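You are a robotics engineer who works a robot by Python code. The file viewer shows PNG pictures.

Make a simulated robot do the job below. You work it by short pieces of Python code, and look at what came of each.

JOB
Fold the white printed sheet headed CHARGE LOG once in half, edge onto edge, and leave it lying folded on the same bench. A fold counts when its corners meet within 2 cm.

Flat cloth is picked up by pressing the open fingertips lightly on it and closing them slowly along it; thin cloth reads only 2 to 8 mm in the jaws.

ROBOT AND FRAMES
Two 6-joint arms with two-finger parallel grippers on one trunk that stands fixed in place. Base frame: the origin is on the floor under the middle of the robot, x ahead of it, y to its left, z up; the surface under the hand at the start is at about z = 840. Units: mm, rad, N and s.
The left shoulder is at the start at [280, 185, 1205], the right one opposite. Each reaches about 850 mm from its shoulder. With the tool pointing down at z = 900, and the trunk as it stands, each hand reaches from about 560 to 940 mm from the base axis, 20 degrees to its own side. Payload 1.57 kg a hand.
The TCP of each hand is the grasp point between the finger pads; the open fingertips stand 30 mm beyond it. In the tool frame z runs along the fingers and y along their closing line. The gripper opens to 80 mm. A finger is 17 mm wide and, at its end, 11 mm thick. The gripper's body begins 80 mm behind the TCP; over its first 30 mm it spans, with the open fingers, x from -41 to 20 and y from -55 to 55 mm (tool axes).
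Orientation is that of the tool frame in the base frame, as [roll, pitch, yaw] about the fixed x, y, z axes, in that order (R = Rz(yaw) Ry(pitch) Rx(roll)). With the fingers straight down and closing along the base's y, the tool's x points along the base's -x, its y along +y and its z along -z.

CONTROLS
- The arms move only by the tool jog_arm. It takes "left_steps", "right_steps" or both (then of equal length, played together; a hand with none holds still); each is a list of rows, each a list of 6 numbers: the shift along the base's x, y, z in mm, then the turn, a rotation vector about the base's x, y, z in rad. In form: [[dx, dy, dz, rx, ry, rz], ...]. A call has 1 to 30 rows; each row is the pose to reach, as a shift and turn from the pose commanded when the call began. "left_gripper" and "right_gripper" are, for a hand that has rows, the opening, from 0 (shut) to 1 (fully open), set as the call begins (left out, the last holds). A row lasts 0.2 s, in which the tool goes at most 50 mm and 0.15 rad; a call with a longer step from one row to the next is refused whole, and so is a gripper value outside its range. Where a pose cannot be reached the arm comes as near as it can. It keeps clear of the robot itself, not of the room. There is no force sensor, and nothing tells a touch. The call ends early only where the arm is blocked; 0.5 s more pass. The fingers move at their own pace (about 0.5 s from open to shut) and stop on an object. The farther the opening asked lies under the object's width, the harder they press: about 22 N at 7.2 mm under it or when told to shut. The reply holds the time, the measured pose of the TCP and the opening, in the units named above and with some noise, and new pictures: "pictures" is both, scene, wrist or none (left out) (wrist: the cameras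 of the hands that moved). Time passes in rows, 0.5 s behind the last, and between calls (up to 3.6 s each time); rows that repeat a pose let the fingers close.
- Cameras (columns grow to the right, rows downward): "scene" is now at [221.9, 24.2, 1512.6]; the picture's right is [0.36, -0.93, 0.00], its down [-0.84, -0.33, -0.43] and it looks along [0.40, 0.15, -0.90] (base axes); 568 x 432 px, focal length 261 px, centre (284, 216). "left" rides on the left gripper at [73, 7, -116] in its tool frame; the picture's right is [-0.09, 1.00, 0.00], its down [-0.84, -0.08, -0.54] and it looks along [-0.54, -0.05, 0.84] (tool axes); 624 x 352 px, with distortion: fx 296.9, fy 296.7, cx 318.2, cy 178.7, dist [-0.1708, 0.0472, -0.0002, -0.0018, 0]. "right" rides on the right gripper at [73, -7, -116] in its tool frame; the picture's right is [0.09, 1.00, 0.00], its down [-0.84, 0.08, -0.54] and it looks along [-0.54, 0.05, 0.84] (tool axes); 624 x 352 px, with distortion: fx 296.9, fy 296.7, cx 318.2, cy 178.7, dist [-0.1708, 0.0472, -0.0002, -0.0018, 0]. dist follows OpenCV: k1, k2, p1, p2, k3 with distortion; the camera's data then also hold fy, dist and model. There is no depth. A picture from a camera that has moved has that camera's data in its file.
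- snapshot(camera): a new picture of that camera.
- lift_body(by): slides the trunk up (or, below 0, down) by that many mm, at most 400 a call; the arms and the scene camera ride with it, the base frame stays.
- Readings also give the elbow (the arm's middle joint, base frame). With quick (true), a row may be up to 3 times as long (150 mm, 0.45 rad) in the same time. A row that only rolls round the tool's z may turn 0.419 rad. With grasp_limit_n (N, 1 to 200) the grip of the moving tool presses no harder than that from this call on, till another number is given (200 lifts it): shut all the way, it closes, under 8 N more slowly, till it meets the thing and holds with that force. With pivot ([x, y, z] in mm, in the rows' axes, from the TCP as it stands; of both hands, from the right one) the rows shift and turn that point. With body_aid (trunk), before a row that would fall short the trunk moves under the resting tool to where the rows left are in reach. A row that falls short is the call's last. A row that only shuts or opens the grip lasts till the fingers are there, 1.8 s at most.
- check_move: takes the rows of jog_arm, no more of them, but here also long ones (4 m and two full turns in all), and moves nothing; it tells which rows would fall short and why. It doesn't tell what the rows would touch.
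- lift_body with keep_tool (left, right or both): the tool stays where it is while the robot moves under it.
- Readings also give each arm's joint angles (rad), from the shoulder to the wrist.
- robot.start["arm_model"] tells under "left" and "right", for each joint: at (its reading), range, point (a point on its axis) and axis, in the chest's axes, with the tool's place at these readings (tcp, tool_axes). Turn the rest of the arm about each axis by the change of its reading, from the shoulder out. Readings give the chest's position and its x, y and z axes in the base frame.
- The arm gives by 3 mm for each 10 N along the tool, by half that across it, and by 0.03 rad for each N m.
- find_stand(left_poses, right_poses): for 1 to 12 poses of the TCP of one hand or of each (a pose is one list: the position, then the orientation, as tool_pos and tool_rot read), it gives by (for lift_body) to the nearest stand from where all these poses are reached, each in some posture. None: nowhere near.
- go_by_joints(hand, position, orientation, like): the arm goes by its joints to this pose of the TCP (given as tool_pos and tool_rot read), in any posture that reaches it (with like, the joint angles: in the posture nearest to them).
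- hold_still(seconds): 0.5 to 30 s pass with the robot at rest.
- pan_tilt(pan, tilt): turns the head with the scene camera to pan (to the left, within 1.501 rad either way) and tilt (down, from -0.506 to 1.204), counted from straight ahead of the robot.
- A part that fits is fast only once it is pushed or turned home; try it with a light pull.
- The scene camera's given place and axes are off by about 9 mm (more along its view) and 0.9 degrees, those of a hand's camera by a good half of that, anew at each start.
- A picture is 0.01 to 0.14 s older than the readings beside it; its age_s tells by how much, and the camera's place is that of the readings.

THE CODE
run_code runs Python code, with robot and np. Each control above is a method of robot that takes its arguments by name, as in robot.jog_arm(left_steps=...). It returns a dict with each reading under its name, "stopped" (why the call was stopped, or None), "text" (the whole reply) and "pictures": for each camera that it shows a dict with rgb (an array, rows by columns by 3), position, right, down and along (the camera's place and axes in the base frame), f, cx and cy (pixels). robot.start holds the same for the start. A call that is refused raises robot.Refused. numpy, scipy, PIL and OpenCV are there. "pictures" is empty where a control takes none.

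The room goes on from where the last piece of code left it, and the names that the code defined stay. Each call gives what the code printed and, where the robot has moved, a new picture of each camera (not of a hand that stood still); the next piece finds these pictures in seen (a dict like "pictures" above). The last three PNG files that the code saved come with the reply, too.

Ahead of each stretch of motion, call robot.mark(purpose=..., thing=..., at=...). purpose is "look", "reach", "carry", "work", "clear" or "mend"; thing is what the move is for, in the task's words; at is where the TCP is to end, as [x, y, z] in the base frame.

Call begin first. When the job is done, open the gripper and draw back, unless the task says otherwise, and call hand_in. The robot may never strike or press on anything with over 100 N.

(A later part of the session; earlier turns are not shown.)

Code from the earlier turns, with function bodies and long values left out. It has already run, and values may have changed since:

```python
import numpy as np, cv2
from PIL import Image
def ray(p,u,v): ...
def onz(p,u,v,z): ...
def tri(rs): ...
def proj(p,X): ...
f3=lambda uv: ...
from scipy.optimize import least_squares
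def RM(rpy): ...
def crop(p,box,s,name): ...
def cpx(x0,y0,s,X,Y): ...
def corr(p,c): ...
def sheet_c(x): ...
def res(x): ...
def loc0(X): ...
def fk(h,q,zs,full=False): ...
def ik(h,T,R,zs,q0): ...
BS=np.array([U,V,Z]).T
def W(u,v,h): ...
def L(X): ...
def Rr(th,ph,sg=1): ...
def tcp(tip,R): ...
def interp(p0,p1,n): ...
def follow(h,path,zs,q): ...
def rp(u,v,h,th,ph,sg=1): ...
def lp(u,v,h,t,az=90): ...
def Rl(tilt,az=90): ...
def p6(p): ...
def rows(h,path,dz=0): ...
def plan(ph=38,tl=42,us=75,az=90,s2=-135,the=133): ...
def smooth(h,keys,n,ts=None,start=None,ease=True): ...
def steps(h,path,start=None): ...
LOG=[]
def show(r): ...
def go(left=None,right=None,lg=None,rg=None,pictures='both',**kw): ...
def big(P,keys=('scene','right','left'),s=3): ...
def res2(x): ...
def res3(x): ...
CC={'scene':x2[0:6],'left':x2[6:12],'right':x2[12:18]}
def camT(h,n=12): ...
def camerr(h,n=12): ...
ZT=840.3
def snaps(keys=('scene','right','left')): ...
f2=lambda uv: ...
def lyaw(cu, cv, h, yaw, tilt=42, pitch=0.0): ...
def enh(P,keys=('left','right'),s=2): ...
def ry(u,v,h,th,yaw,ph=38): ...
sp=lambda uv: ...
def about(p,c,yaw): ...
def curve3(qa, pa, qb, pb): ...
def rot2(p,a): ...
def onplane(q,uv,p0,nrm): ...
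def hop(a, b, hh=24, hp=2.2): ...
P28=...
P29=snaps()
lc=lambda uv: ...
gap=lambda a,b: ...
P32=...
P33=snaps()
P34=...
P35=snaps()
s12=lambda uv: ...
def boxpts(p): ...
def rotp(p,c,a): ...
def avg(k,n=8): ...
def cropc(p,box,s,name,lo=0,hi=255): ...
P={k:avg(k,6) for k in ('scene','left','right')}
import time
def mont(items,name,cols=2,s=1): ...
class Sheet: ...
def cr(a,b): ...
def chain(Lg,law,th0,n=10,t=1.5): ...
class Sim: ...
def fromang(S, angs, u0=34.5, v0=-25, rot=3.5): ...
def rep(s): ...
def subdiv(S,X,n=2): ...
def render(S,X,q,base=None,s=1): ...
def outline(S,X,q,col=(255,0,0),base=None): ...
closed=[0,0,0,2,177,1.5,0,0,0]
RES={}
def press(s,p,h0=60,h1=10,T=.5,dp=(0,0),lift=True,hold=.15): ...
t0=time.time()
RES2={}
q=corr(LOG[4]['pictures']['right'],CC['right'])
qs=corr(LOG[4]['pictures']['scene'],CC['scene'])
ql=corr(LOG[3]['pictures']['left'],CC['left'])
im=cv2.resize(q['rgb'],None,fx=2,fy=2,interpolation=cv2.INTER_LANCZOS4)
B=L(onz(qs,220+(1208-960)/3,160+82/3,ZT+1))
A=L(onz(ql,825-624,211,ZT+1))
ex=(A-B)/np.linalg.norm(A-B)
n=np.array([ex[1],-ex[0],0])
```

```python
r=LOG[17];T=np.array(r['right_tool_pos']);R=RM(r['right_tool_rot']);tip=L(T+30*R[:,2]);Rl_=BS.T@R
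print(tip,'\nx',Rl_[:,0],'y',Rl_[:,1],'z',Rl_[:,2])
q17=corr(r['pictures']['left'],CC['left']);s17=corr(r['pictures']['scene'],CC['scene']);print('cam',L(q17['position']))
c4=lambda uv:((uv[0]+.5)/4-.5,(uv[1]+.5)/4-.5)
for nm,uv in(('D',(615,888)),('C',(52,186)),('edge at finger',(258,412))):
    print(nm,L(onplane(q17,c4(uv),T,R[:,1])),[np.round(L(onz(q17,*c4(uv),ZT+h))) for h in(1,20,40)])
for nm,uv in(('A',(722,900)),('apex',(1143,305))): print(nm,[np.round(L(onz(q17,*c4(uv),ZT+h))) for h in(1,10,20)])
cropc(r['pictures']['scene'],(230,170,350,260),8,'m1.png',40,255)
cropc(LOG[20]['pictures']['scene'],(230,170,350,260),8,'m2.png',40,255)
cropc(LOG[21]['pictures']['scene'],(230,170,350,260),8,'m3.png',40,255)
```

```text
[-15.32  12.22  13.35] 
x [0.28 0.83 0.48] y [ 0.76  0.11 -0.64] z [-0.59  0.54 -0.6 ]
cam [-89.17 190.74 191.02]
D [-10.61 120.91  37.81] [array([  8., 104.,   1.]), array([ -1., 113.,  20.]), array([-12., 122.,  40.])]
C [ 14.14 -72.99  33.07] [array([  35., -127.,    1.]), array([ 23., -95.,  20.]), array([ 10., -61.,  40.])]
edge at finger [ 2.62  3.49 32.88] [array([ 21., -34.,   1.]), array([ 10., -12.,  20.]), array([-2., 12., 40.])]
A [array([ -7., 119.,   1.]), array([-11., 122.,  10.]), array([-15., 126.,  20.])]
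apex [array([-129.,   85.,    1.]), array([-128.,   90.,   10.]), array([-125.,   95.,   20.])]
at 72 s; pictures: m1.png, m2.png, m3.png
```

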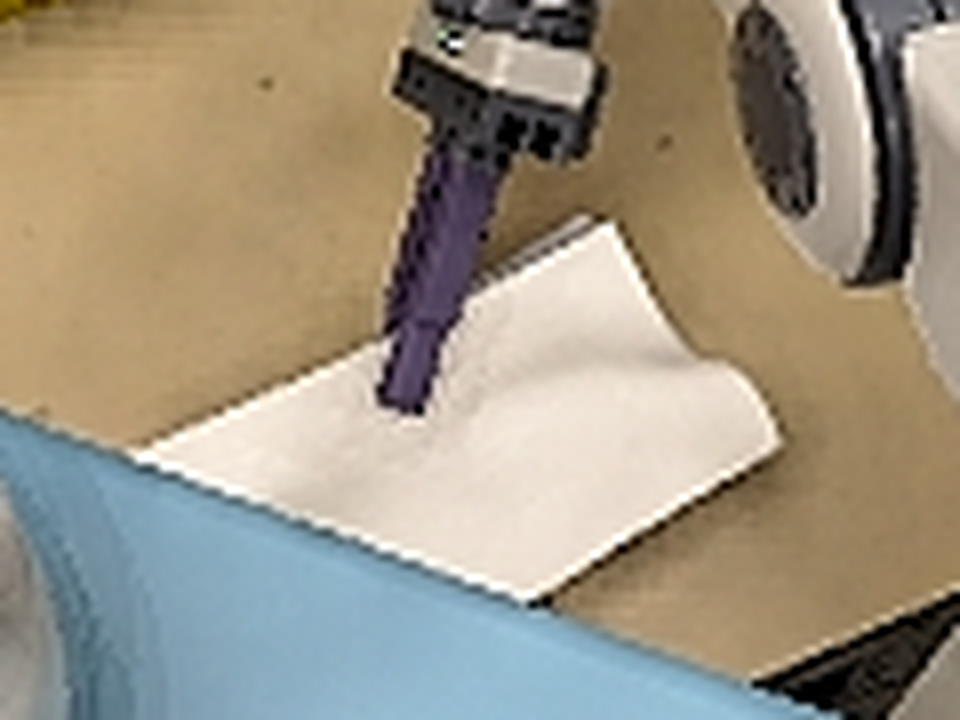

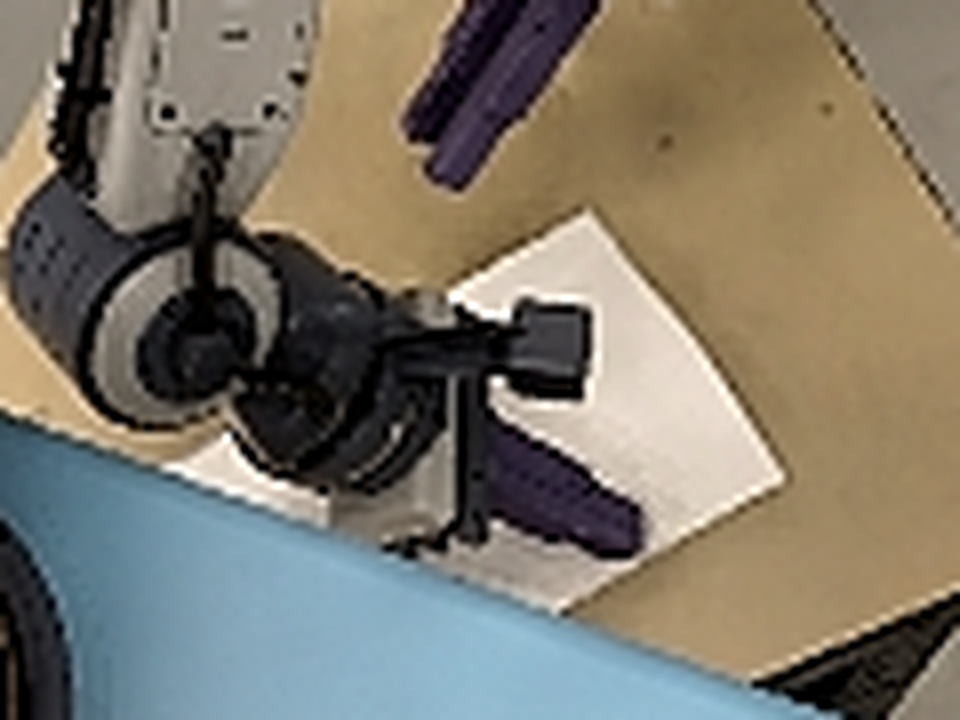

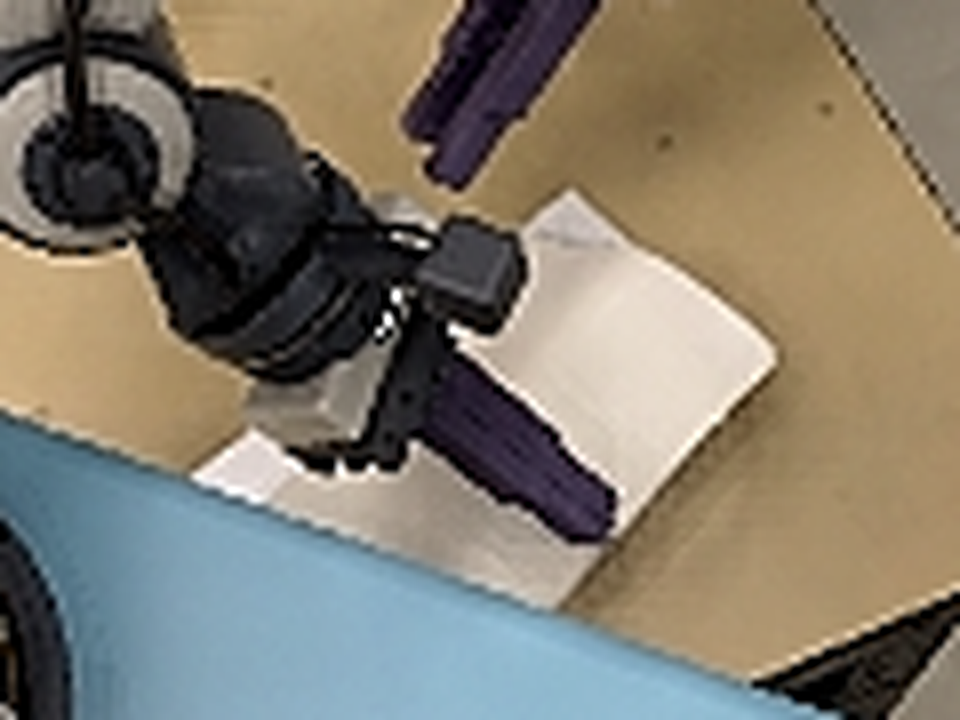

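```python
s20=corr(LOG[20]['pictures']['scene'],CC['scene'])
print('B17',L(onz(s17,*sp((585,215)),ZT+2)),'B20',L(onz(s20,*sp((590,208)),ZT+2)),'foldR20',L(onz(s20,*sp((787,478)),ZT+3)))
def held(dg,law,Lg,y,mu=.6):
    S=Sheet(diag=dg);X=fromang(S,[0,0,12,52,82,40,19,7,1],u0=12,v0=13,rot=7.5)
    s=Sim(S,X,Lg,law,mu=mu,damp=12);ix=lambda i,j:i*S.ny+j
    pi=np.array([ix(10,4),ix(9,4),ix(10,5)]);p1=np.array([(2,12,33),(-16,10,12),(5.4,-14.8,32.5)]);p0=X[pi].copy()
    s.run(.3,pins=lambda x:(pi,p0+(p1-p0)*x));PN=lambda x:(pi,p1);s.run(.3,pins=PN);s.yld=y;s.X9=s.X.copy()
    Xr=s.X.reshape(11,9,3);a=Xr[6,1]+[0,0,12];b=np.array([Xr[4,1,0]-7,Xr[4,1,1],9.5])
    s.run(.5,lambda x:a+(b-a)*x,PN);s.run(.1,lambda x:b,PN);s.X16=s.X.copy();c=b+[0,0,70];s.run(.4,lambda x:b+(c-b)*x,PN);s.run(.4,pins=PN)
    return s
t0=time.time();H={};items=[('real',q17['rgb'][:250,:330])]
for key in(('b','q',60,None),('b','q',85,None),('alt','q',85,None),('b','t',45,None),('b','t',70,None),('b','t',70,1.9),('b','t',70,1.3)):
    s=held(*key);H[key]=s;items.append((str(key),render(s.S,s.X,q17)[:250,:330]));print(key,rep(s),round(time.time()-t0))
mont(items,'m1.png',cols=4)
```

```text
B17 [ 36.92 -93.     2.  ] B20 [ 39.19 -96.1    2.  ] foldR20 [ -97.96 -117.97    3.  ]
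('b', 'q', 60, None) C-B [-6.  0. 28.] D-A [-4.  0. 22.] crestR 3 crestL 3 hA 0 vmax 0 4
('b', 'q', 85, None) C-B [27. 20. 34.] D-A [ 1. 19. 22.] crestR 43 crestL 42 hA 0 vmax 5 9
('alt', 'q', 85, None) C-B [-6. -1. 27.] D-A [-4. -1. 27.] crestR 3 crestL 5 hA 0 vmax 0 14
('b', 't', 45, None) C-B [-4.  2. 23.] D-A [ 0.  0. 25.] crestR 33 crestL 39 hA 0 vmax 5 18
('b', 't', 70, None) C-B [18. 17. 30.] D-A [ 0. 14. 24.] crestR 45 crestL 46 hA 0 vmax 8 21
('b', 't', 70, 1.9) C-B [17. 16. 31.] D-A [-0. 13. 20.] crestR 46 crestL 35 hA 0 vmax 4 26
('b', 't', 70, 1.3) C-B [15. 15. 32.] D-A [-1. 13. 19.] crestR 38 crestL 23 hA 0 vmax 2 29
at 72 s; pictures: m1.png
```

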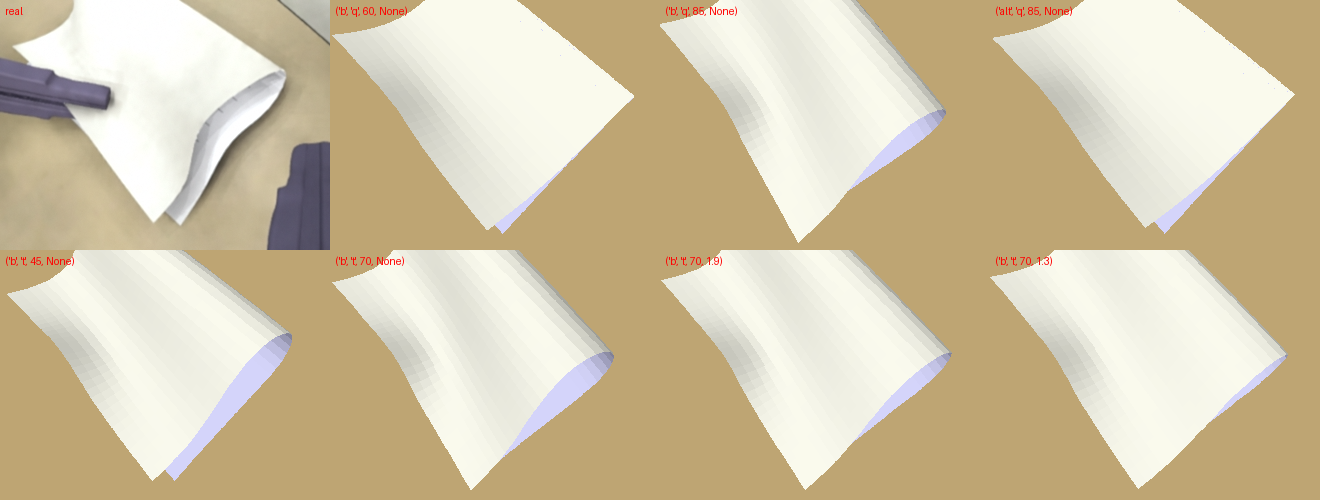

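```python
def submat(n,k=2):
    M=np.eye(n)
    for _ in range(k):
        A=M;B=np.zeros((2*len(A)-1,n));B[1::2]=(A[:-1]+A[1:])/2;B[0]=A[0];B[-1]=A[-1];B[2:-1:2]=(A[:-2]+6*A[1:-1]+A[2:])/8;M=B
    return M
def lray(q,uv):
    o,d=ray(q,*uv);return L(o),BS.T@d/np.linalg.norm(d)
def segdist(o,d,C):
    # signed distance between a ray and a polyline
    a=C[:-1]-o;a=a-np.outer(a@d,d);e=C[1:]-C[:-1];e=e-np.outer(e@d,d);ee=(e*e).sum(1)+1e-9
    t=np.clip(-(a*e).sum(1)/ee,0,1);p=a+e*t[:,None];k=np.argmin((p*p).sum(1))
    return np.sign(cr(e[k],p[k])@d)*np.linalg.norm(p[k])
def fit(S,X0,obs,wb=1.5,nfev=40,wg=.02):
    Mi,Mj=submat(S.nx),submat(S.ny);R_=[]
    for q,cv,w,items in obs:
        for nm,pts in items.items():
            for p in pts: R_.append((nm,*lray(q,cv(p)),w))
    def res(x):
        X=x.reshape(-1,3);A=np.einsum('ai,ijk->ajk',Mi,X.reshape(S.nx,S.ny,3));A=np.einsum('bj,ajk->abk',Mj,A);n=len(A);h=n//2
        cur=dict(farT=A[-1],farB=A[0],leftT=A[h-6:,0],leftB=A[:h+6,0],rightT=A[h-6:,-1],rightB=A[:h+6,-1],left=A[:,0],right=A[:,-1])
        cor=dict(A=A[0,0],B=A[0,-1],C=A[-1,-1],D=A[-1,0]);o_=[]
        for nm,o,d,w in R_:
            if nm in cor: o_+=list(2*w*cr(cor[nm]-o,d))
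            elif nm=='fold':
                F=A[h-10:h+11]-o;nrm=cr(d,np.array([-.15,1,0.]));nrm/=np.linalg.norm(nrm);nrm*=-np.sign(nrm[0]);t=cr(d,nrm)
                a=F@t;b=F@nrm;sg=a[:,:-1]*a[:,1:]<=0
                if sg.any():
                    f=a[:,:-1]/(a[:,:-1]-a[:,1:]+1e-12);o_.append(w*(b[:,:-1]+f*(b[:,1:]-b[:,:-1]))[sg].max())
                else: o_.append(w*b.max(0)[np.argmin(np.abs(a).mean(0))])
            else: o_.append(w*segdist(o,d,cur[nm]))
        th,_=S.ang(X)
        return np.r_[o_,3*(np.linalg.norm(X[S.E[:,0]]-X[S.E[:,1]],axis=1)-S.l0),wb*np.sqrt(S.kw)*th,2*np.minimum(X[:,2]-1,0),wg*X[:,2]*(S.I<S.nx//2)],len(o_)
    r=least_squares(lambda x:res(x)[0],X0.ravel(),max_nfev=nfev,x_scale=1.0)
    e,k=res(r.x);print('cost',round(r.cost,1),'img rms',np.sqrt(np.mean(e[:k]**2)).round(2));return r.x.reshape(-1,3)-[0,0,1]
QL,QR,QS=(corr(P[k],CC[k]) for k in('left','right','scene'))
obs=[(QL,f2,1,dict(C=[(465,655)],D=[(1080,520)],farT=[(600,627),(700,603),(790,578),(843,559),(987,526)],leftT=[(1068,450),(1040,370),(1005,300),(965,228),(935,190),(908,178)],
   fold=[(870,184),(750,208),(600,237),(480,268),(375,296)],rightT=[(312,312),(308,325),(315,370),(343,455),(424,590)],farB=[(425,606),(800,577),(850,572)])),
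 (QR,f2,1,dict(C=[(602,320)],B=[(560,400)],farT=[(570,200),(540,105),(503,0)],rightT=[(555,335),(453,359)],rightB=[(430,405),(490,403)],fold=[(308,380),(307,235),(310,55)],farB=[(557,336),(541,100),(537,0)])),
 (QS,sp,.4,dict(B=[(660,172)],D=[(195,362)],rightB=[(690,215)],rightT=[(760,300),(805,350)],fold=[(740,412),(600,510),(505,583)],leftT=[(205,420),(232,488)],farT=[(345,305),(390,275),(550,185)]))]
t0=time.time();S=Sheet(diag='b');X0=RES['b','t',42].X.copy()
XF=fit(S,X0,obs,nfev=25);print(time.time()-t0)
np.set_printoptions(linewidth=200)
for j in(0,2,4,6,8): print(j,np.round(XF.reshape(11,9,3)[:,j]).astype(int).tolist())
mont([('L',outline(S,XF,QL)),('R',outline(S,XF,QR)),('L',render(S,XF,QL)),('R',render(S,XF,QR))],'m1.png')
```

```text
cost 62.6 img rms 0.71
25.361729383468628
0 [[19, 84, 14], [-9, 81, 11], [-36, 78, 7], [-64, 76, 4], [-92, 73, 2], [-118, 69, 11], [-101, 76, 32], [-76, 82, 42], [-50, 89, 52], [-26, 87, 65], [-1, 83, 78]]
2 [[24, 30, 15], [-3, 27, 10], [-30, 25, 5], [-58, 22, 1], [-86, 19, 0], [-107, 17, 18], [-90, 23, 39], [-64, 31, 42], [-40, 40, 30], [-13, 48, 30], [13, 52, 39]]
4 [[31, -23, 9], [3, -26, 5], [-25, -29, 2], [-52, -32, 0], [-80, -35, 2], [-96, -35, 25], [-75, -28, 41], [-49, -19, 35], [-24, -10, 25], [2, -2, 19], [28, 7, 21]]
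6 [[37, -77, 6], [9, -79, 2], [-19, -82, 0], [-47, -86, 0], [-74, -89, 5], [-82, -87, 32], [-57, -79, 41], [-31, -70, 36], [-6, -61, 27], [19, -52, 20], [44, -43, 11]]
8 [[42, -130, 5], [15, -133, 5], [-13, -134, 10], [-40, -139, 4], [-67, -142, 11], [-67, -139, 39], [-40, -130, 39], [-14, -121, 33], [10, -112, 22], [34, -103, 10], [59, -94, 0]]
at 72 s; pictures: m1.png
```

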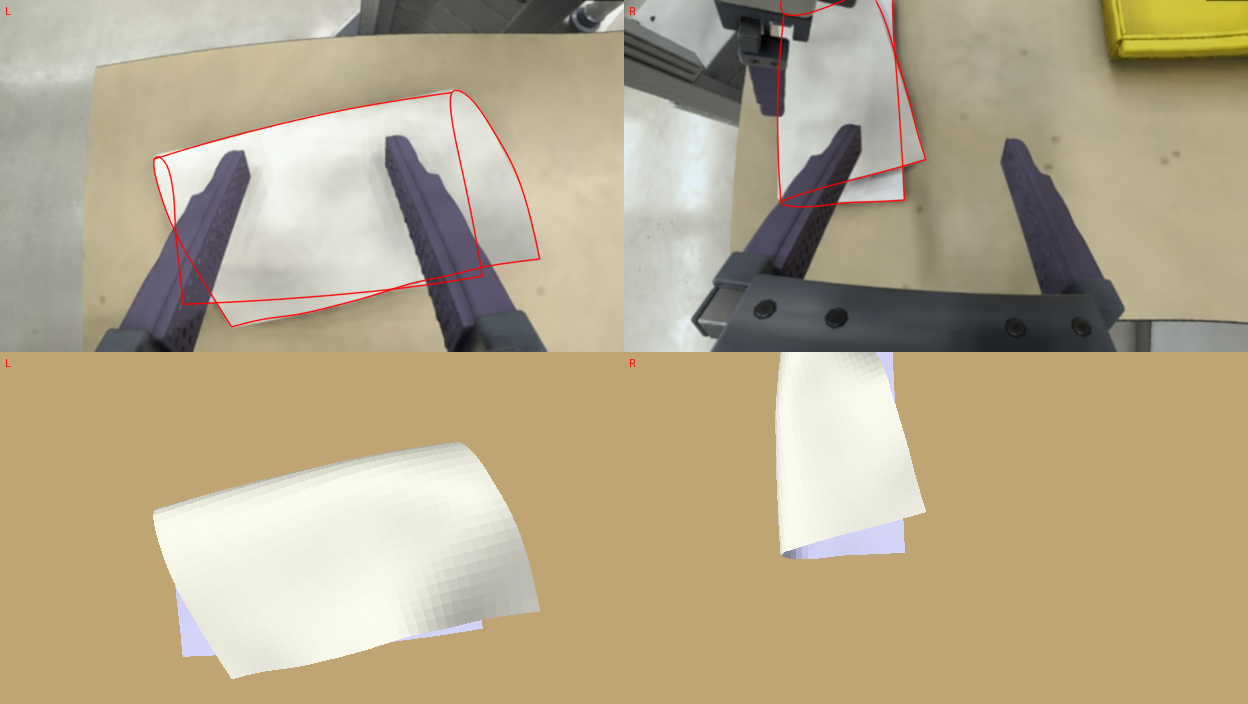

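```python
PS={k:v for k,v in globals().items() if k[0]=='P' and k[1:].isdigit() and isinstance(v,dict) and 'scene' in v}
for k,v in sorted(PS.items(),key=lambda t:int(t[0][1:])):
    print(k,{c:np.round(L(v[c]['position'])).astype(int).tolist() for c in v if c!='scene'})
for i in range(16,26):
    if 'left' in LOG[i]['pictures']: print(i,np.round(L(LOG[i]['pictures']['left']['position'])))
def hinges(S,X):
    th,_=S.ang(X);M=np.zeros((S.nx-2,S.ny-1))
    for (a,b,_,_),t in zip(S.H,th):
        if S.I[a]==S.I[b]: M[S.I[a]-1,min(S.J[a],S.J[b])]=np.degrees(t)
    return np.round(M).astype(int)
print(hinges(S,XF))
```

```text
P0 {'right': [-108, -101, 408], 'left': [61, 328, 435]}
P1 {'right': [-280, -41, 178], 'left': [68, 130, 189]}
P2 {'right': [-282, -40, 178], 'left': [68, 131, 164]}
P3 {'left': [46, 132, 164], 'right': [-282, -41, 178]}
P4 {'left': [0, 130, 165], 'right': [-282, -41, 178]}
P5 {'right': [-282, -21, 138], 'left': [0, 130, 165]}
P6 {'right': [-291, -22, 139], 'left': [0, 130, 165]}
P7 {'right': [-291, -22, 139], 'left': [-1, 130, 165]}
P8 {'right': [72, -21, 160], 'left': [-67, 130, 164]}
P9 {'right': [72, -21, 160], 'left': [-67, 130, 165]}
P10 {'right': [71, -21, 160], 'left': [-54, 130, 164]}
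P11 {'right': [71, -21, 160], 'left': [-54, 130, 164]}
P12 {'right': [83, -13, 138], 'left': [-54, 130, 164]}
P13 {'right': [85, -13, 138], 'left': [-59, 182, 206]}
P14 {'right': [85, -13, 138], 'left': [-59, 182, 206]}
P15 {'right': [87, -8, 139], 'left': [-54, 37, 214]}
P16 {'right': [87, -8, 139], 'left': [-45, 183, 204]}
P17 {'right': [87, -8, 139], 'left': [-45, 183, 204]}
P18 {'right': [86, -7, 139], 'left': [-28, 139, 164]}
P19 {'right': [86, -7, 139], 'left': [-28, 139, 164]}
P20 {'right': [86, -7, 139], 'left': [-9, 149, 248]}
P21 {'right': [86, -7, 139], 'left': [-9, 149, 248]}
P22 {'right': [86, -6, 139], 'left': [-99, 19, 169]}
P23 {'right': [86, -6, 139], 'left': [-99, 19, 169]}
P24 {'right': [86, -6, 140], 'left': [-87, 20, 167]}
P25 {'right': [86, -6, 140], 'left': [-87, 20, 167]}
P26 {'right': [85, -7, 139], 'left': [-92, 113, 164]}
P27 {'right': [85, -7, 139], 'left': [-92, 113, 164]}
P28 {'right': [85, -7, 139], 'left': [-82, 195, 201]}
P29 {'right': [85, -7, 139], 'left': [-82, 195, 201]}
P30 {'right': [85, -7, 139], 'left': [-91, -17, 167]}
P32 {'right': [96, -66, 214], 'left': [-91, -17, 167]}
P33 {'right': [96, -66, 214], 'left': [-91, -17, 167]}
P34 {'right': [96, -66, 214], 'left': [-82, 5, 212]}
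P35 {'right': [96, -66, 214], 'left': [-81, 5, 212]}
P36 {'right': [123, -133, 247], 'left': [-41, -2, 171]}
P37 {'right': [123, -133, 247], 'left': [-41, -2, 171]}
P38 {'right': [123, -133, 247], 'left': [-26, -8, 170]}
P39 {'right': [123, -133, 247], 'left': [-26, -8, 170]}
P40 {'right': [123, -133, 247], 'left': [-17, -16, 172]}
P41 {'right': [123, -133, 247], 'left': [-17, -16, 172]}
P42 {'right': [123, -133, 247], 'left': [-17, -15, 227]}
P43 {'right': [123, -133, 247], 'left': [-17, -15, 227]}
16 [-92. 113. 164.]
17 [-82. 195. 201.]
18 [-91. -17. 167.]
21 [-82.   5. 212.]
22 [-41.  -2. 171.]
23 [-26.  -8. 170.]
24 [-17. -16. 172.]
25 [-17. -16. 227.]
[[  1   1  -1   0   1   2   3  -2]
 [  2   1   0   0   1   2   2 -10]
 [  5   5   5   5   5   7  11  29]
 [ 22  32  39  44  50  54  57  66]
 [ 98  90  82  77  77  78  78  79]
 [ 30  25  39  54  42  31  21  11]
 [  3  22   8   3   9  10   7   9]
 [-48 -42 -16 -11  -9  -4  -6  -4]
 [-20 -47 -31 -14 -19  -7  -1   4]]
at 72 s; pictures: none, as the robot has not moved
```

```python
def mean2(a,b): 
    o={}
    for k in a:
        p=dict(a[k]);p['rgb']=((a[k]['rgb'].astype(float)+b[k]['rgb'])/2).astype(np.uint8);o[k]=p
    return o
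S21=mean2(P34,P35);enh(S21);cropc(S21['scene'],(230,170,350,260),8,'scene.png',40,255)
```

```text
at 72 s; pictures: left.png, right.png, scene.png
```

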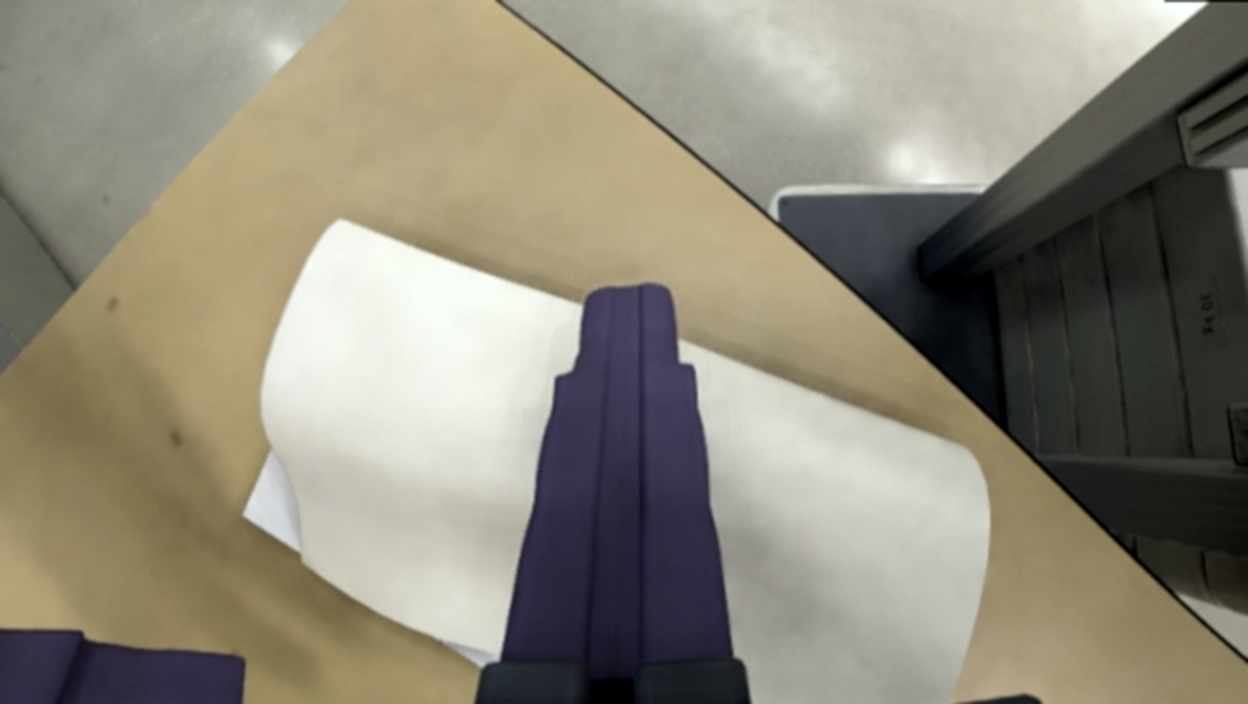

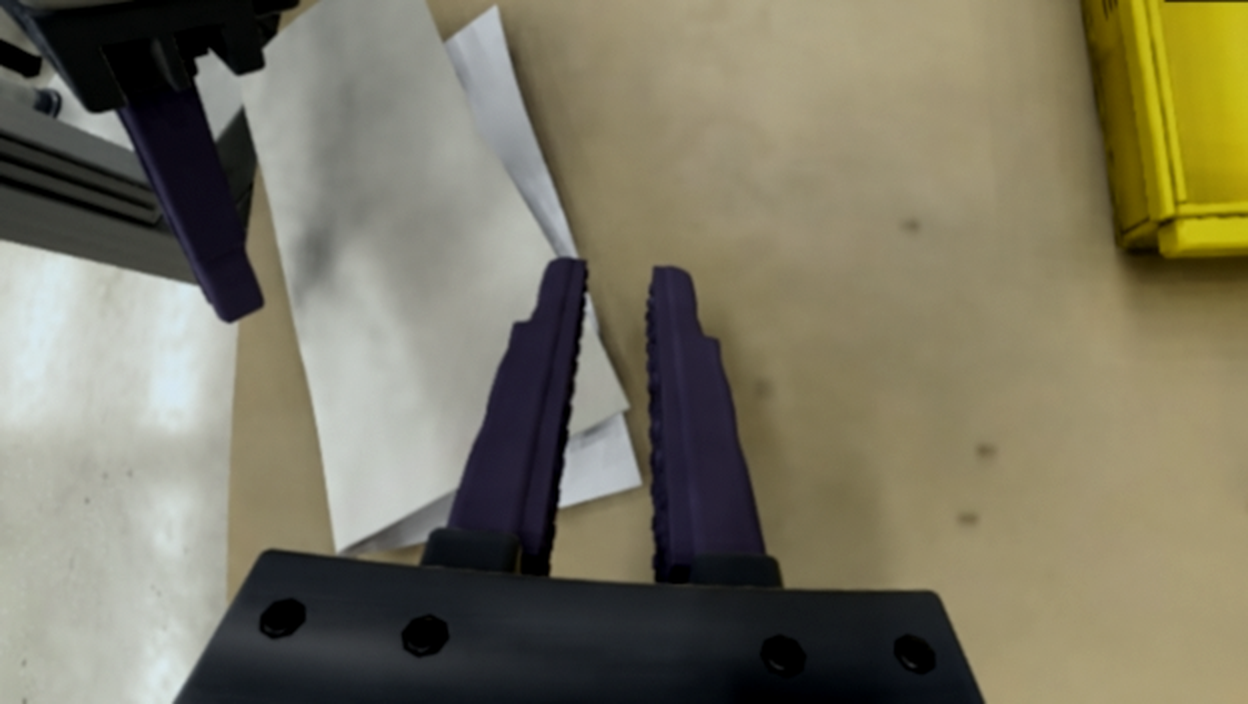

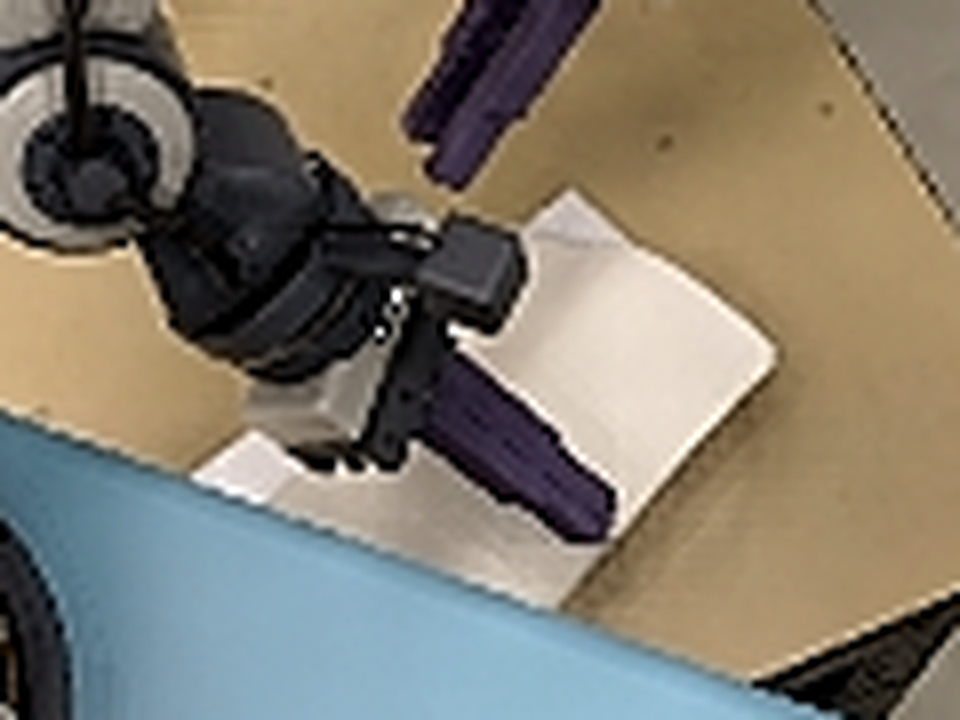

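```python
S20=mean2(P32,P33);enh(S20)
S17=mean2(P28,P29);Image.fromarray(S17['right']['rgb']).resize((1248,704),Image.LANCZOS).save('m1.png')
```

```text
at 72 s; pictures: left.png, right.png, m1.png
```

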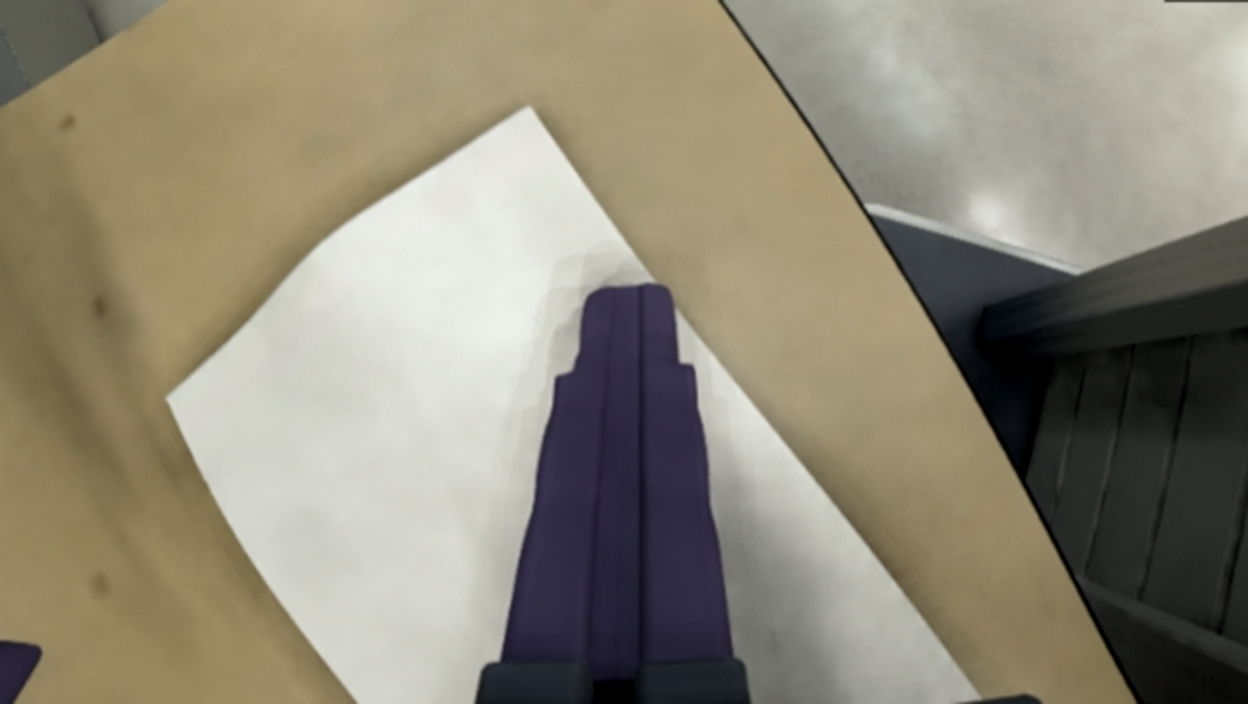

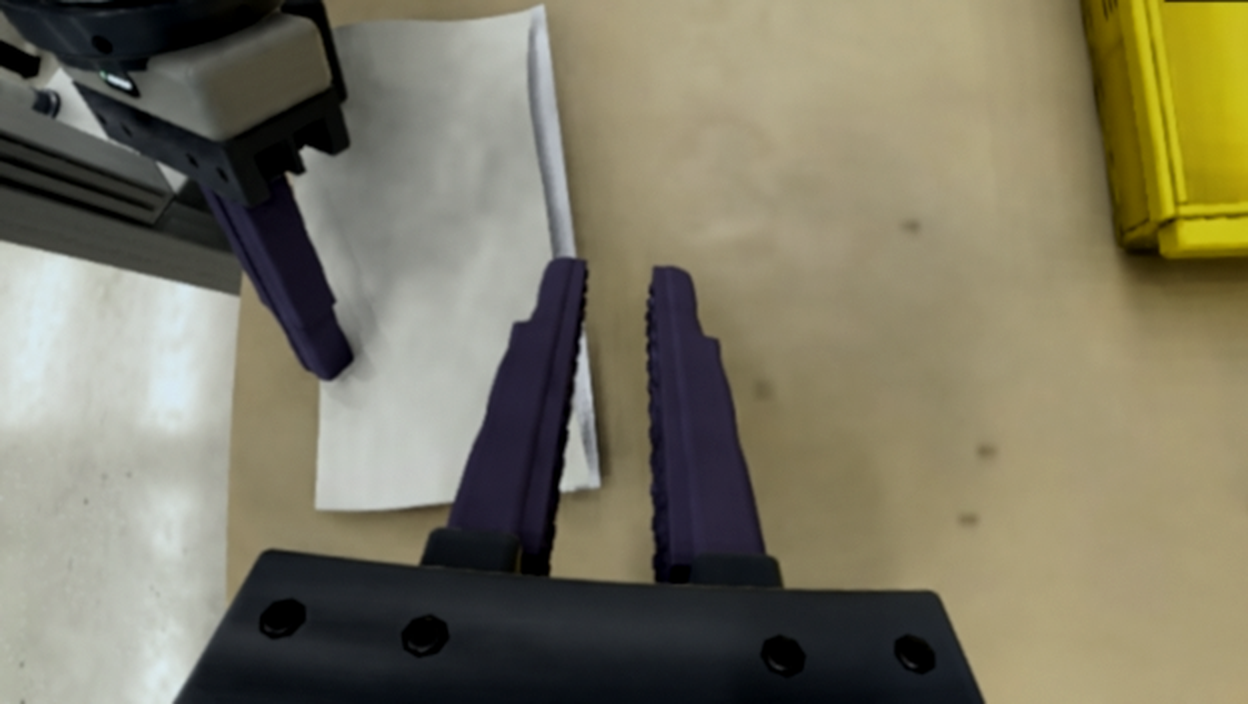

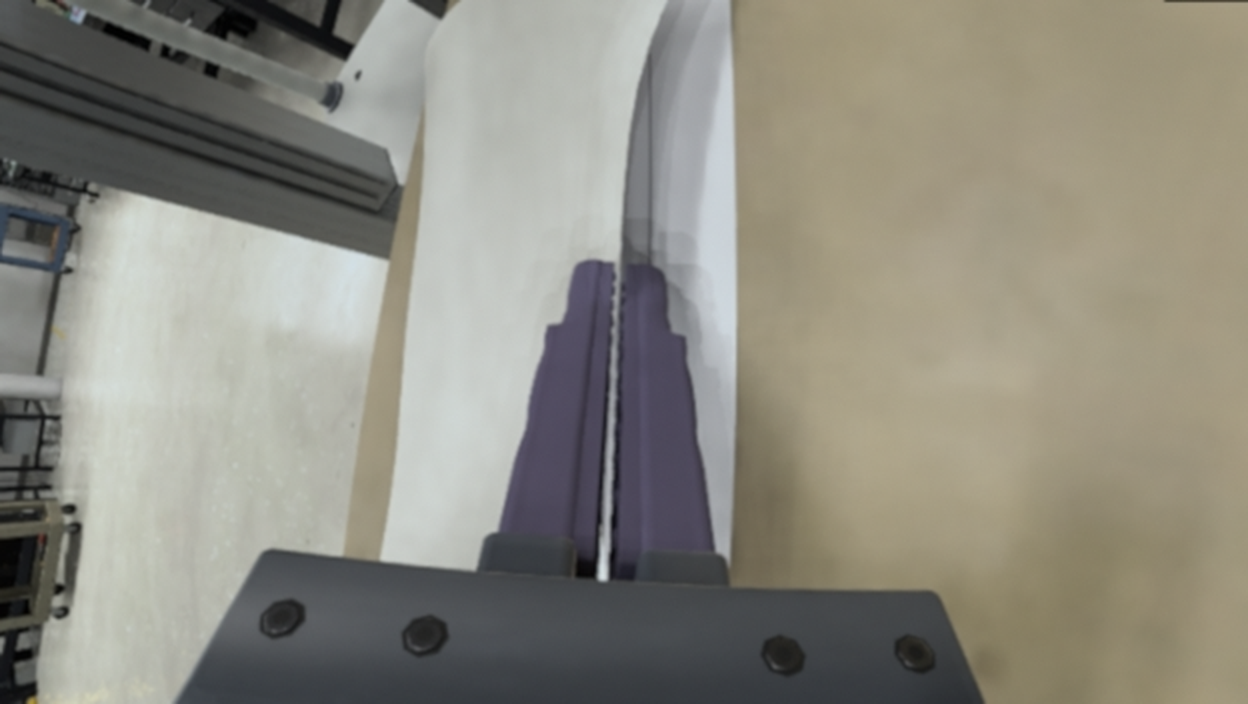

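```python
def cams(Pp): return [corr(Pp[k],CC[k]) for k in('left','right','scene')]
def T3(*rs):
    x,e=tri([ray(q,*uv) for q,uv in rs]);return np.round(L(x),1),e
a,b,c=cams(S20)
print('foldR',T3((a,f2((529,105))),(b,f2((316,508))),(c,sp((787,478)))))
print('C',T3((a,f2((167,399))),(b,f2((598,487))),(c,sp((590,208)))))
print('D floor',L(onz(b,*f2((543,5)),ZT+2)))
for p,e in curve3(a,[f2(x) for x in[(480,140),(430,170),(370,207),(320,245),(285,283),(250,320),(200,370)]],b,[f2(x) for x in[(316,508),(370,510),(420,506),(447,502),(560,492),(598,487)]]): print(np.round(p),e)
print('far top')
for p,e in curve3(a,[f2(x) for x in[(190,450),(225,515),(260,573),(300,630),(355,702)]],b,[f2(x) for x in[(598,487),(585,440),(580,415),(552,255),(540,170),(530,100),(528,40),(535,12)]]): print(np.round(p),e)
a,b,c=cams(S21)
print('B',T3((a,f2((243,515))),(b,f2((641,485))),(c,sp((572,188)))))
print('C',T3((a,f2((304,563))),(b,f2((629,408)))))
print('A',T3((b,f2((497,6))),(c,sp((190,475)))),[np.round(L(onz(b,*f2((497,6)),ZT+h))) for h in(0,15,30)])
print('foldR',T3((a,f2((340,219))),(b,f2((338,552))),(c,sp((778,358)))))
for p,e in curve3(a,[f2(x) for x in[(315,245),(290,295),(268,355),(261,400),(270,445),(293,490),(301,530)]],b,[f2(x) for x in[(338,552),(400,520),(455,492),(568,437),(629,408)]]): print(np.round(p),e)
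```

```text
foldR (array([ -99.2, -116.1,    6.9]), [0.5, 0.2, 0.5])
C (array([ 34.2, -93.4,  10.7]), [1.2, 1.2, 0.7])
D floor [ -6.79 114.96   2.  ]
[ -82. -115.    4.] 0.0
[ -66. -113.    6.] 0.0
[ -48. -109.   11.] 0.0
[ -31. -106.   13.] 0.0
[ -16. -103.   11.] 0.0
[   0. -101.    8.] 0.1
[ 23. -97.   6.] 0.0
far top
[ 28. -73.  15.] 0.0
[ 24. -52.  17.] 0.1
[ 20. -34.  18.] 0.3
[ 15. -16.  18.] 0.0
[10.  6. 18.] 0.2
B (array([ 48.7, -92.4,   4. ]), [1.3, 1.3, 0.8])
C (array([ 41.9, -63.6,   0.3]), [1.8, 1.8])
A (array([-18.3,  96.9,  24.5]), [2.7, 2.7]) [array([-32., 121.,   0.]), array([-23., 108.,  15.]), array([-14.,  95.,  30.])]
foldR (array([ -61.2, -125.7,   34.3]), [1.3, 0.4, 1.1])
[ -50. -120.   41.] 0.1
[ -34. -112.   43.] 0.1
[ -17. -103.   44.] 0.1
[ -5. -96.  41.] 0.1
[  6. -88.  32.] 0.2
[ 19. -79.  15.] 0.0
[ 33. -70.   4.] 0.0
at 72 s; pictures: none, as the robot has not moved
```

```python
for k,v in list(globals().items()):
    if isinstance(v,list) and len(v)>2 and isinstance(v[0],tuple) and len(v[0])==2 and isinstance(v[0][1],np.ndarray) and v[0][1].shape==(3,3):
        print(k,len(v),[np.round(L(p[0]+30*p[1][:,2])).astype(int).tolist() for p in v])
import linecache
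ks=[k for k in linecache.cache if k.startswith('<')];print(ks[-30:])
```

```text
keys 7 [[-99, 131, 68], [-92, 66, 70], [-87, 0, 60], [-84, -45, 46], [-90, -49, 24], [-96, -50, 11], [-98, -50, 2]]
rk 7 [[-167, 10, 62], [-153, 10, 95], [-134, 10, 111], [-114, 10, 110], [-78, 10, 88], [-45, 10, 58], [-32, 10, 38]]
lk 7 [[1, 87, 4], [-17, 87, 4], [-37, 87, 4], [-51, 87, 4], [-58, 87, 4], [-58, 87, 4], [-58, 87, 4]]
pr 12 [[-15, 13, 8], [-15, 13, 8], [-15, 13, 8], [-15, 13, 8], [-15, 13, 8], [-15, 13, 8], [-15, 13, 8], [-15, 13, 8], [-15, 13, 8], [-15, 13, 8], [-15, 13, 8], [-15, 13, 8]]
pl 7 [[-55, -25, 14], [-55, -25, 20], [-55, -25, 29], [-55, -25, 40], [-55, -25, 51], [-55, -25, 61], [-55, -25, 68]]
ks 8 [[-174, 10, 33], [-167, 10, 62], [-153, 10, 95], [-134, 10, 111], [-114, 10, 110], [-78, 10, 88], [-45, 10, 58], [-32, 10, 38]]
later 4 [[-88, -1, 10], [-124, -8, 2], [-132, 86, 10], [-115, -105, 10]]
p2 11 [[-12, 10, 21], [-8, 7, 21], [-2, 3, 21], [6, -2, 21], [14, -7, 22], [23, -13, 24], [31, -18, 28], [39, -22, 35], [46, -26, 44], [51, -28, 53], [55, -30, 60]]
app 7 [[-101, -28, 60], [-98, -26, 65], [-95, -23, 66], [-90, -18, 66], [-84, -14, 66], [-80, -11, 64], [-78, -10, 52]]
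dn 6 [[-78, -10, 45], [-77, -12, 38], [-76, -16, 31], [-76, -19, 24], [-75, -22, 18], [-75, -23, 13]]
prr 7 [[90, -106, 94], [89, -114, 96], [88, -122, 98], [88, -128, 100], [88, -128, 100], [88, -128, 100], [88, -128, 100]]
[]
at 72 s; pictures: none, as the robot has not moved
```

```python
def path(s,pts,Ts):
    for a,b,T in zip(pts,pts[1:],Ts):
        a=np.array(a,float);b=np.array(b,float);s.run(T,lambda x:a+(b-a)*x)
    return s
t0=time.time();HP={};items=[('real',S21['right']['rgb'][:300,60:380])];qb=cams(S21)[1]
for key in(('b','t',55,2.2),('b','t',70,1.9),('b','t',70,1.5),('b','t',90,1.2),('alt','t',70,1.9),('b','q',85,None),('b','q',70,1.5)):
    dg,law,Lg,y=key;S=Sheet(diag=dg);s=Sim(S,fromang(S,closed,16,9.5,12.3),Lg,law,yld=y,mu=.8,mup=.8)
    path(s,[(-91,-44,9),(-91,-44,9),(-88,-58,25),(-82,-88,25),(-80,-102,9),(-80,-102,9),(-86,-85,28),(-100,-35,54),(-102,-31,80)],[.1,.2,.15,.2,.1,.2,.25,.1]);s.run(.5)
    HP[key]=s;items.append((str(key),render(s.S,s.X,qb)[:300,60:380]));print(key,rep(s),round(time.time()-t0))
mont(items,'m1.png',cols=4)
```

```text
('b', 't', 55, 2.2) C-B [ 4. 26. -0.] D-A [-30.  14.   1.] crestR 35 crestL 32 hA 0 vmax 10 4
('b', 't', 70, 1.9) C-B [-2. 19.  0.] D-A [-23.   9.   9.] crestR 38 crestL 34 hA 0 vmax 6 9
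('b', 't', 70, 1.5) C-B [ 1. 11.  0.] D-A [-13.   7.   2.] crestR 29 crestL 25 hA 0 vmax 2 13
('b', 't', 90, 1.2) C-B [-1.  8.  8.] D-A [-9.  5. 25.] crestR 25 crestL 31 hA 0 vmax 10 20
('alt', 't', 70, 1.9) C-B [-8. -2.  1.] D-A [-7. -2.  1.] crestR 34 crestL 34 hA 0 vmax 14 25
('b', 'q', 85, None) C-B [-0.  0.  1.] D-A [-0.  0.  1.] crestR 1 crestL 1 hA 0 vmax 0 31
('b', 'q', 70, 1.5) C-B [ 1. 10.  0.] D-A [-12.   7.   2.] crestR 27 crestL 24 hA 0 vmax 3 36
at 72 s; pictures: m1.png
```

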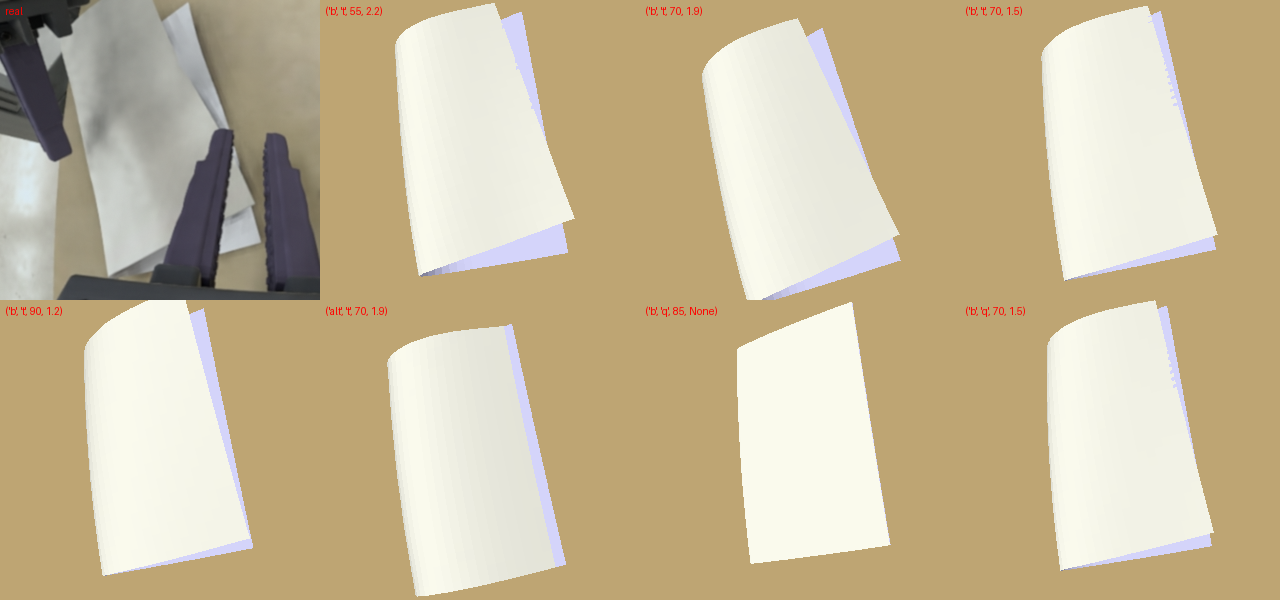

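```python
a,b,c=cams(S17);a0=q17
cropc(S17['left'],(0,0,340,260),4,'m1.png',40,255)
print(L(a['position']),L(a0['position']))
obs17=[(a0,c4,1,dict(D=[(615,888)],A=[(722,900)],C=[(52,186)],
    leftT=[(660,845),(748,720),(775,590),(815,490),(930,385),(1000,345),(1115,285),(1143,305)],
    leftB=[(1125,360),(1075,435),(950,548),(895,615),(830,735),(770,825)],farB=[(665,845),(300,482),(115,250)],
    farT=[(480,715),(350,545),(258,412),(110,245)],fold=[(1080,245),(900,120),(730,5)],rightT=[(150,155),(250,100),(293,40)])),
  (b,f2,1,dict(farT=[(622,255),(628,150),(645,70),(668,0)],farB=[(732,10),(737,200),(735,400),(731,550)],fold=[(425,100),(412,300),(385,550)])),
  (c,sp,.4,dict(C=[(615,222)],B=[(585,215)],rightT=[(650,295),(695,362),(735,370),(770,410),(782,440)],fold=[(700,492),(600,552),(535,597)],farT=[(135,452),(250,400),(380,342),(540,260)]))]
S=Sheet(diag='b');t0=time.time();X17=fit(S,H['b','t',70,1.3].X.copy(),obs17,nfev=25);print(time.time()-t0)
for j in(0,2,4,6,8): print(j,np.round(X17.reshape(11,9,3)[:,j]).astype(int).tolist())
print(hinges(S,X17))
mont([('L',outline(S,X17,a0)),('R',outline(S,X17,b)),('L',render(S,X17,a0)),('R',render(S,X17,b))],'m2.png')
```

```text
[-89.17 190.74 191.02] [-89.17 190.74 191.02]
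cost 92.9 img rms 0.91
23.85559582710266
0 [[-7, 119, 0], [-34, 113, 3], [-60, 106, 11], [-88, 101, 10], [-114, 98, 3], [-132, 94, 24], [-107, 97, 37], [-81, 97, 46], [-55, 102, 38], [-33, 112, 23], [-5, 116, 26]]
2 [[5, 66, 2], [-23, 60, 0], [-50, 55, 0], [-78, 50, 0], [-105, 45, 0], [-125, 41, 19], [-103, 44, 36], [-78, 50, 25], [-52, 55, 15], [-25, 60, 15], [-4, 62, 34]]
4 [[15, 12, 2], [-13, 7, 1], [-40, 2, 0], [-68, -3, 0], [-95, -8, 0], [-117, -12, 17], [-93, -8, 31], [-66, -3, 28], [-44, 2, 11], [-17, 6, 13], [1, 8, 33]]
6 [[24, -41, 0], [-3, -46, 0], [-31, -51, 0], [-58, -56, 0], [-86, -61, 0], [-107, -65, 18], [-83, -61, 32], [-57, -56, 24], [-36, -51, 6], [-9, -47, 9], [12, -45, 27]]
8 [[33, -94, 3], [6, -99, 0], [-21, -104, 0], [-49, -109, 0], [-76, -115, 0], [-97, -118, 19], [-73, -114, 33], [-50, -109, 18], [-29, -104, 1], [-1, -100, 6], [23, -97, 18]]
[[ 20   5   2   1   0  -1   0   6]
 [ -3  -2   0   0   0  -1   0   0]
 [-15   2   1   1   1   0   0   0]
 [ 47  46  43  40  38  38  39  41]
 [105  97 103 108 112 111 109 108]
 [ 21  57  57  40  36  40  47  54]
 [ -4  -4   9  26  28  23  17   8]
 [ 16 -15 -33 -40 -44 -46 -47 -47]
 [-11 -27 -40 -44 -43 -39 -33 -26]]
at 72 s; pictures: m1.png, m2.png
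```

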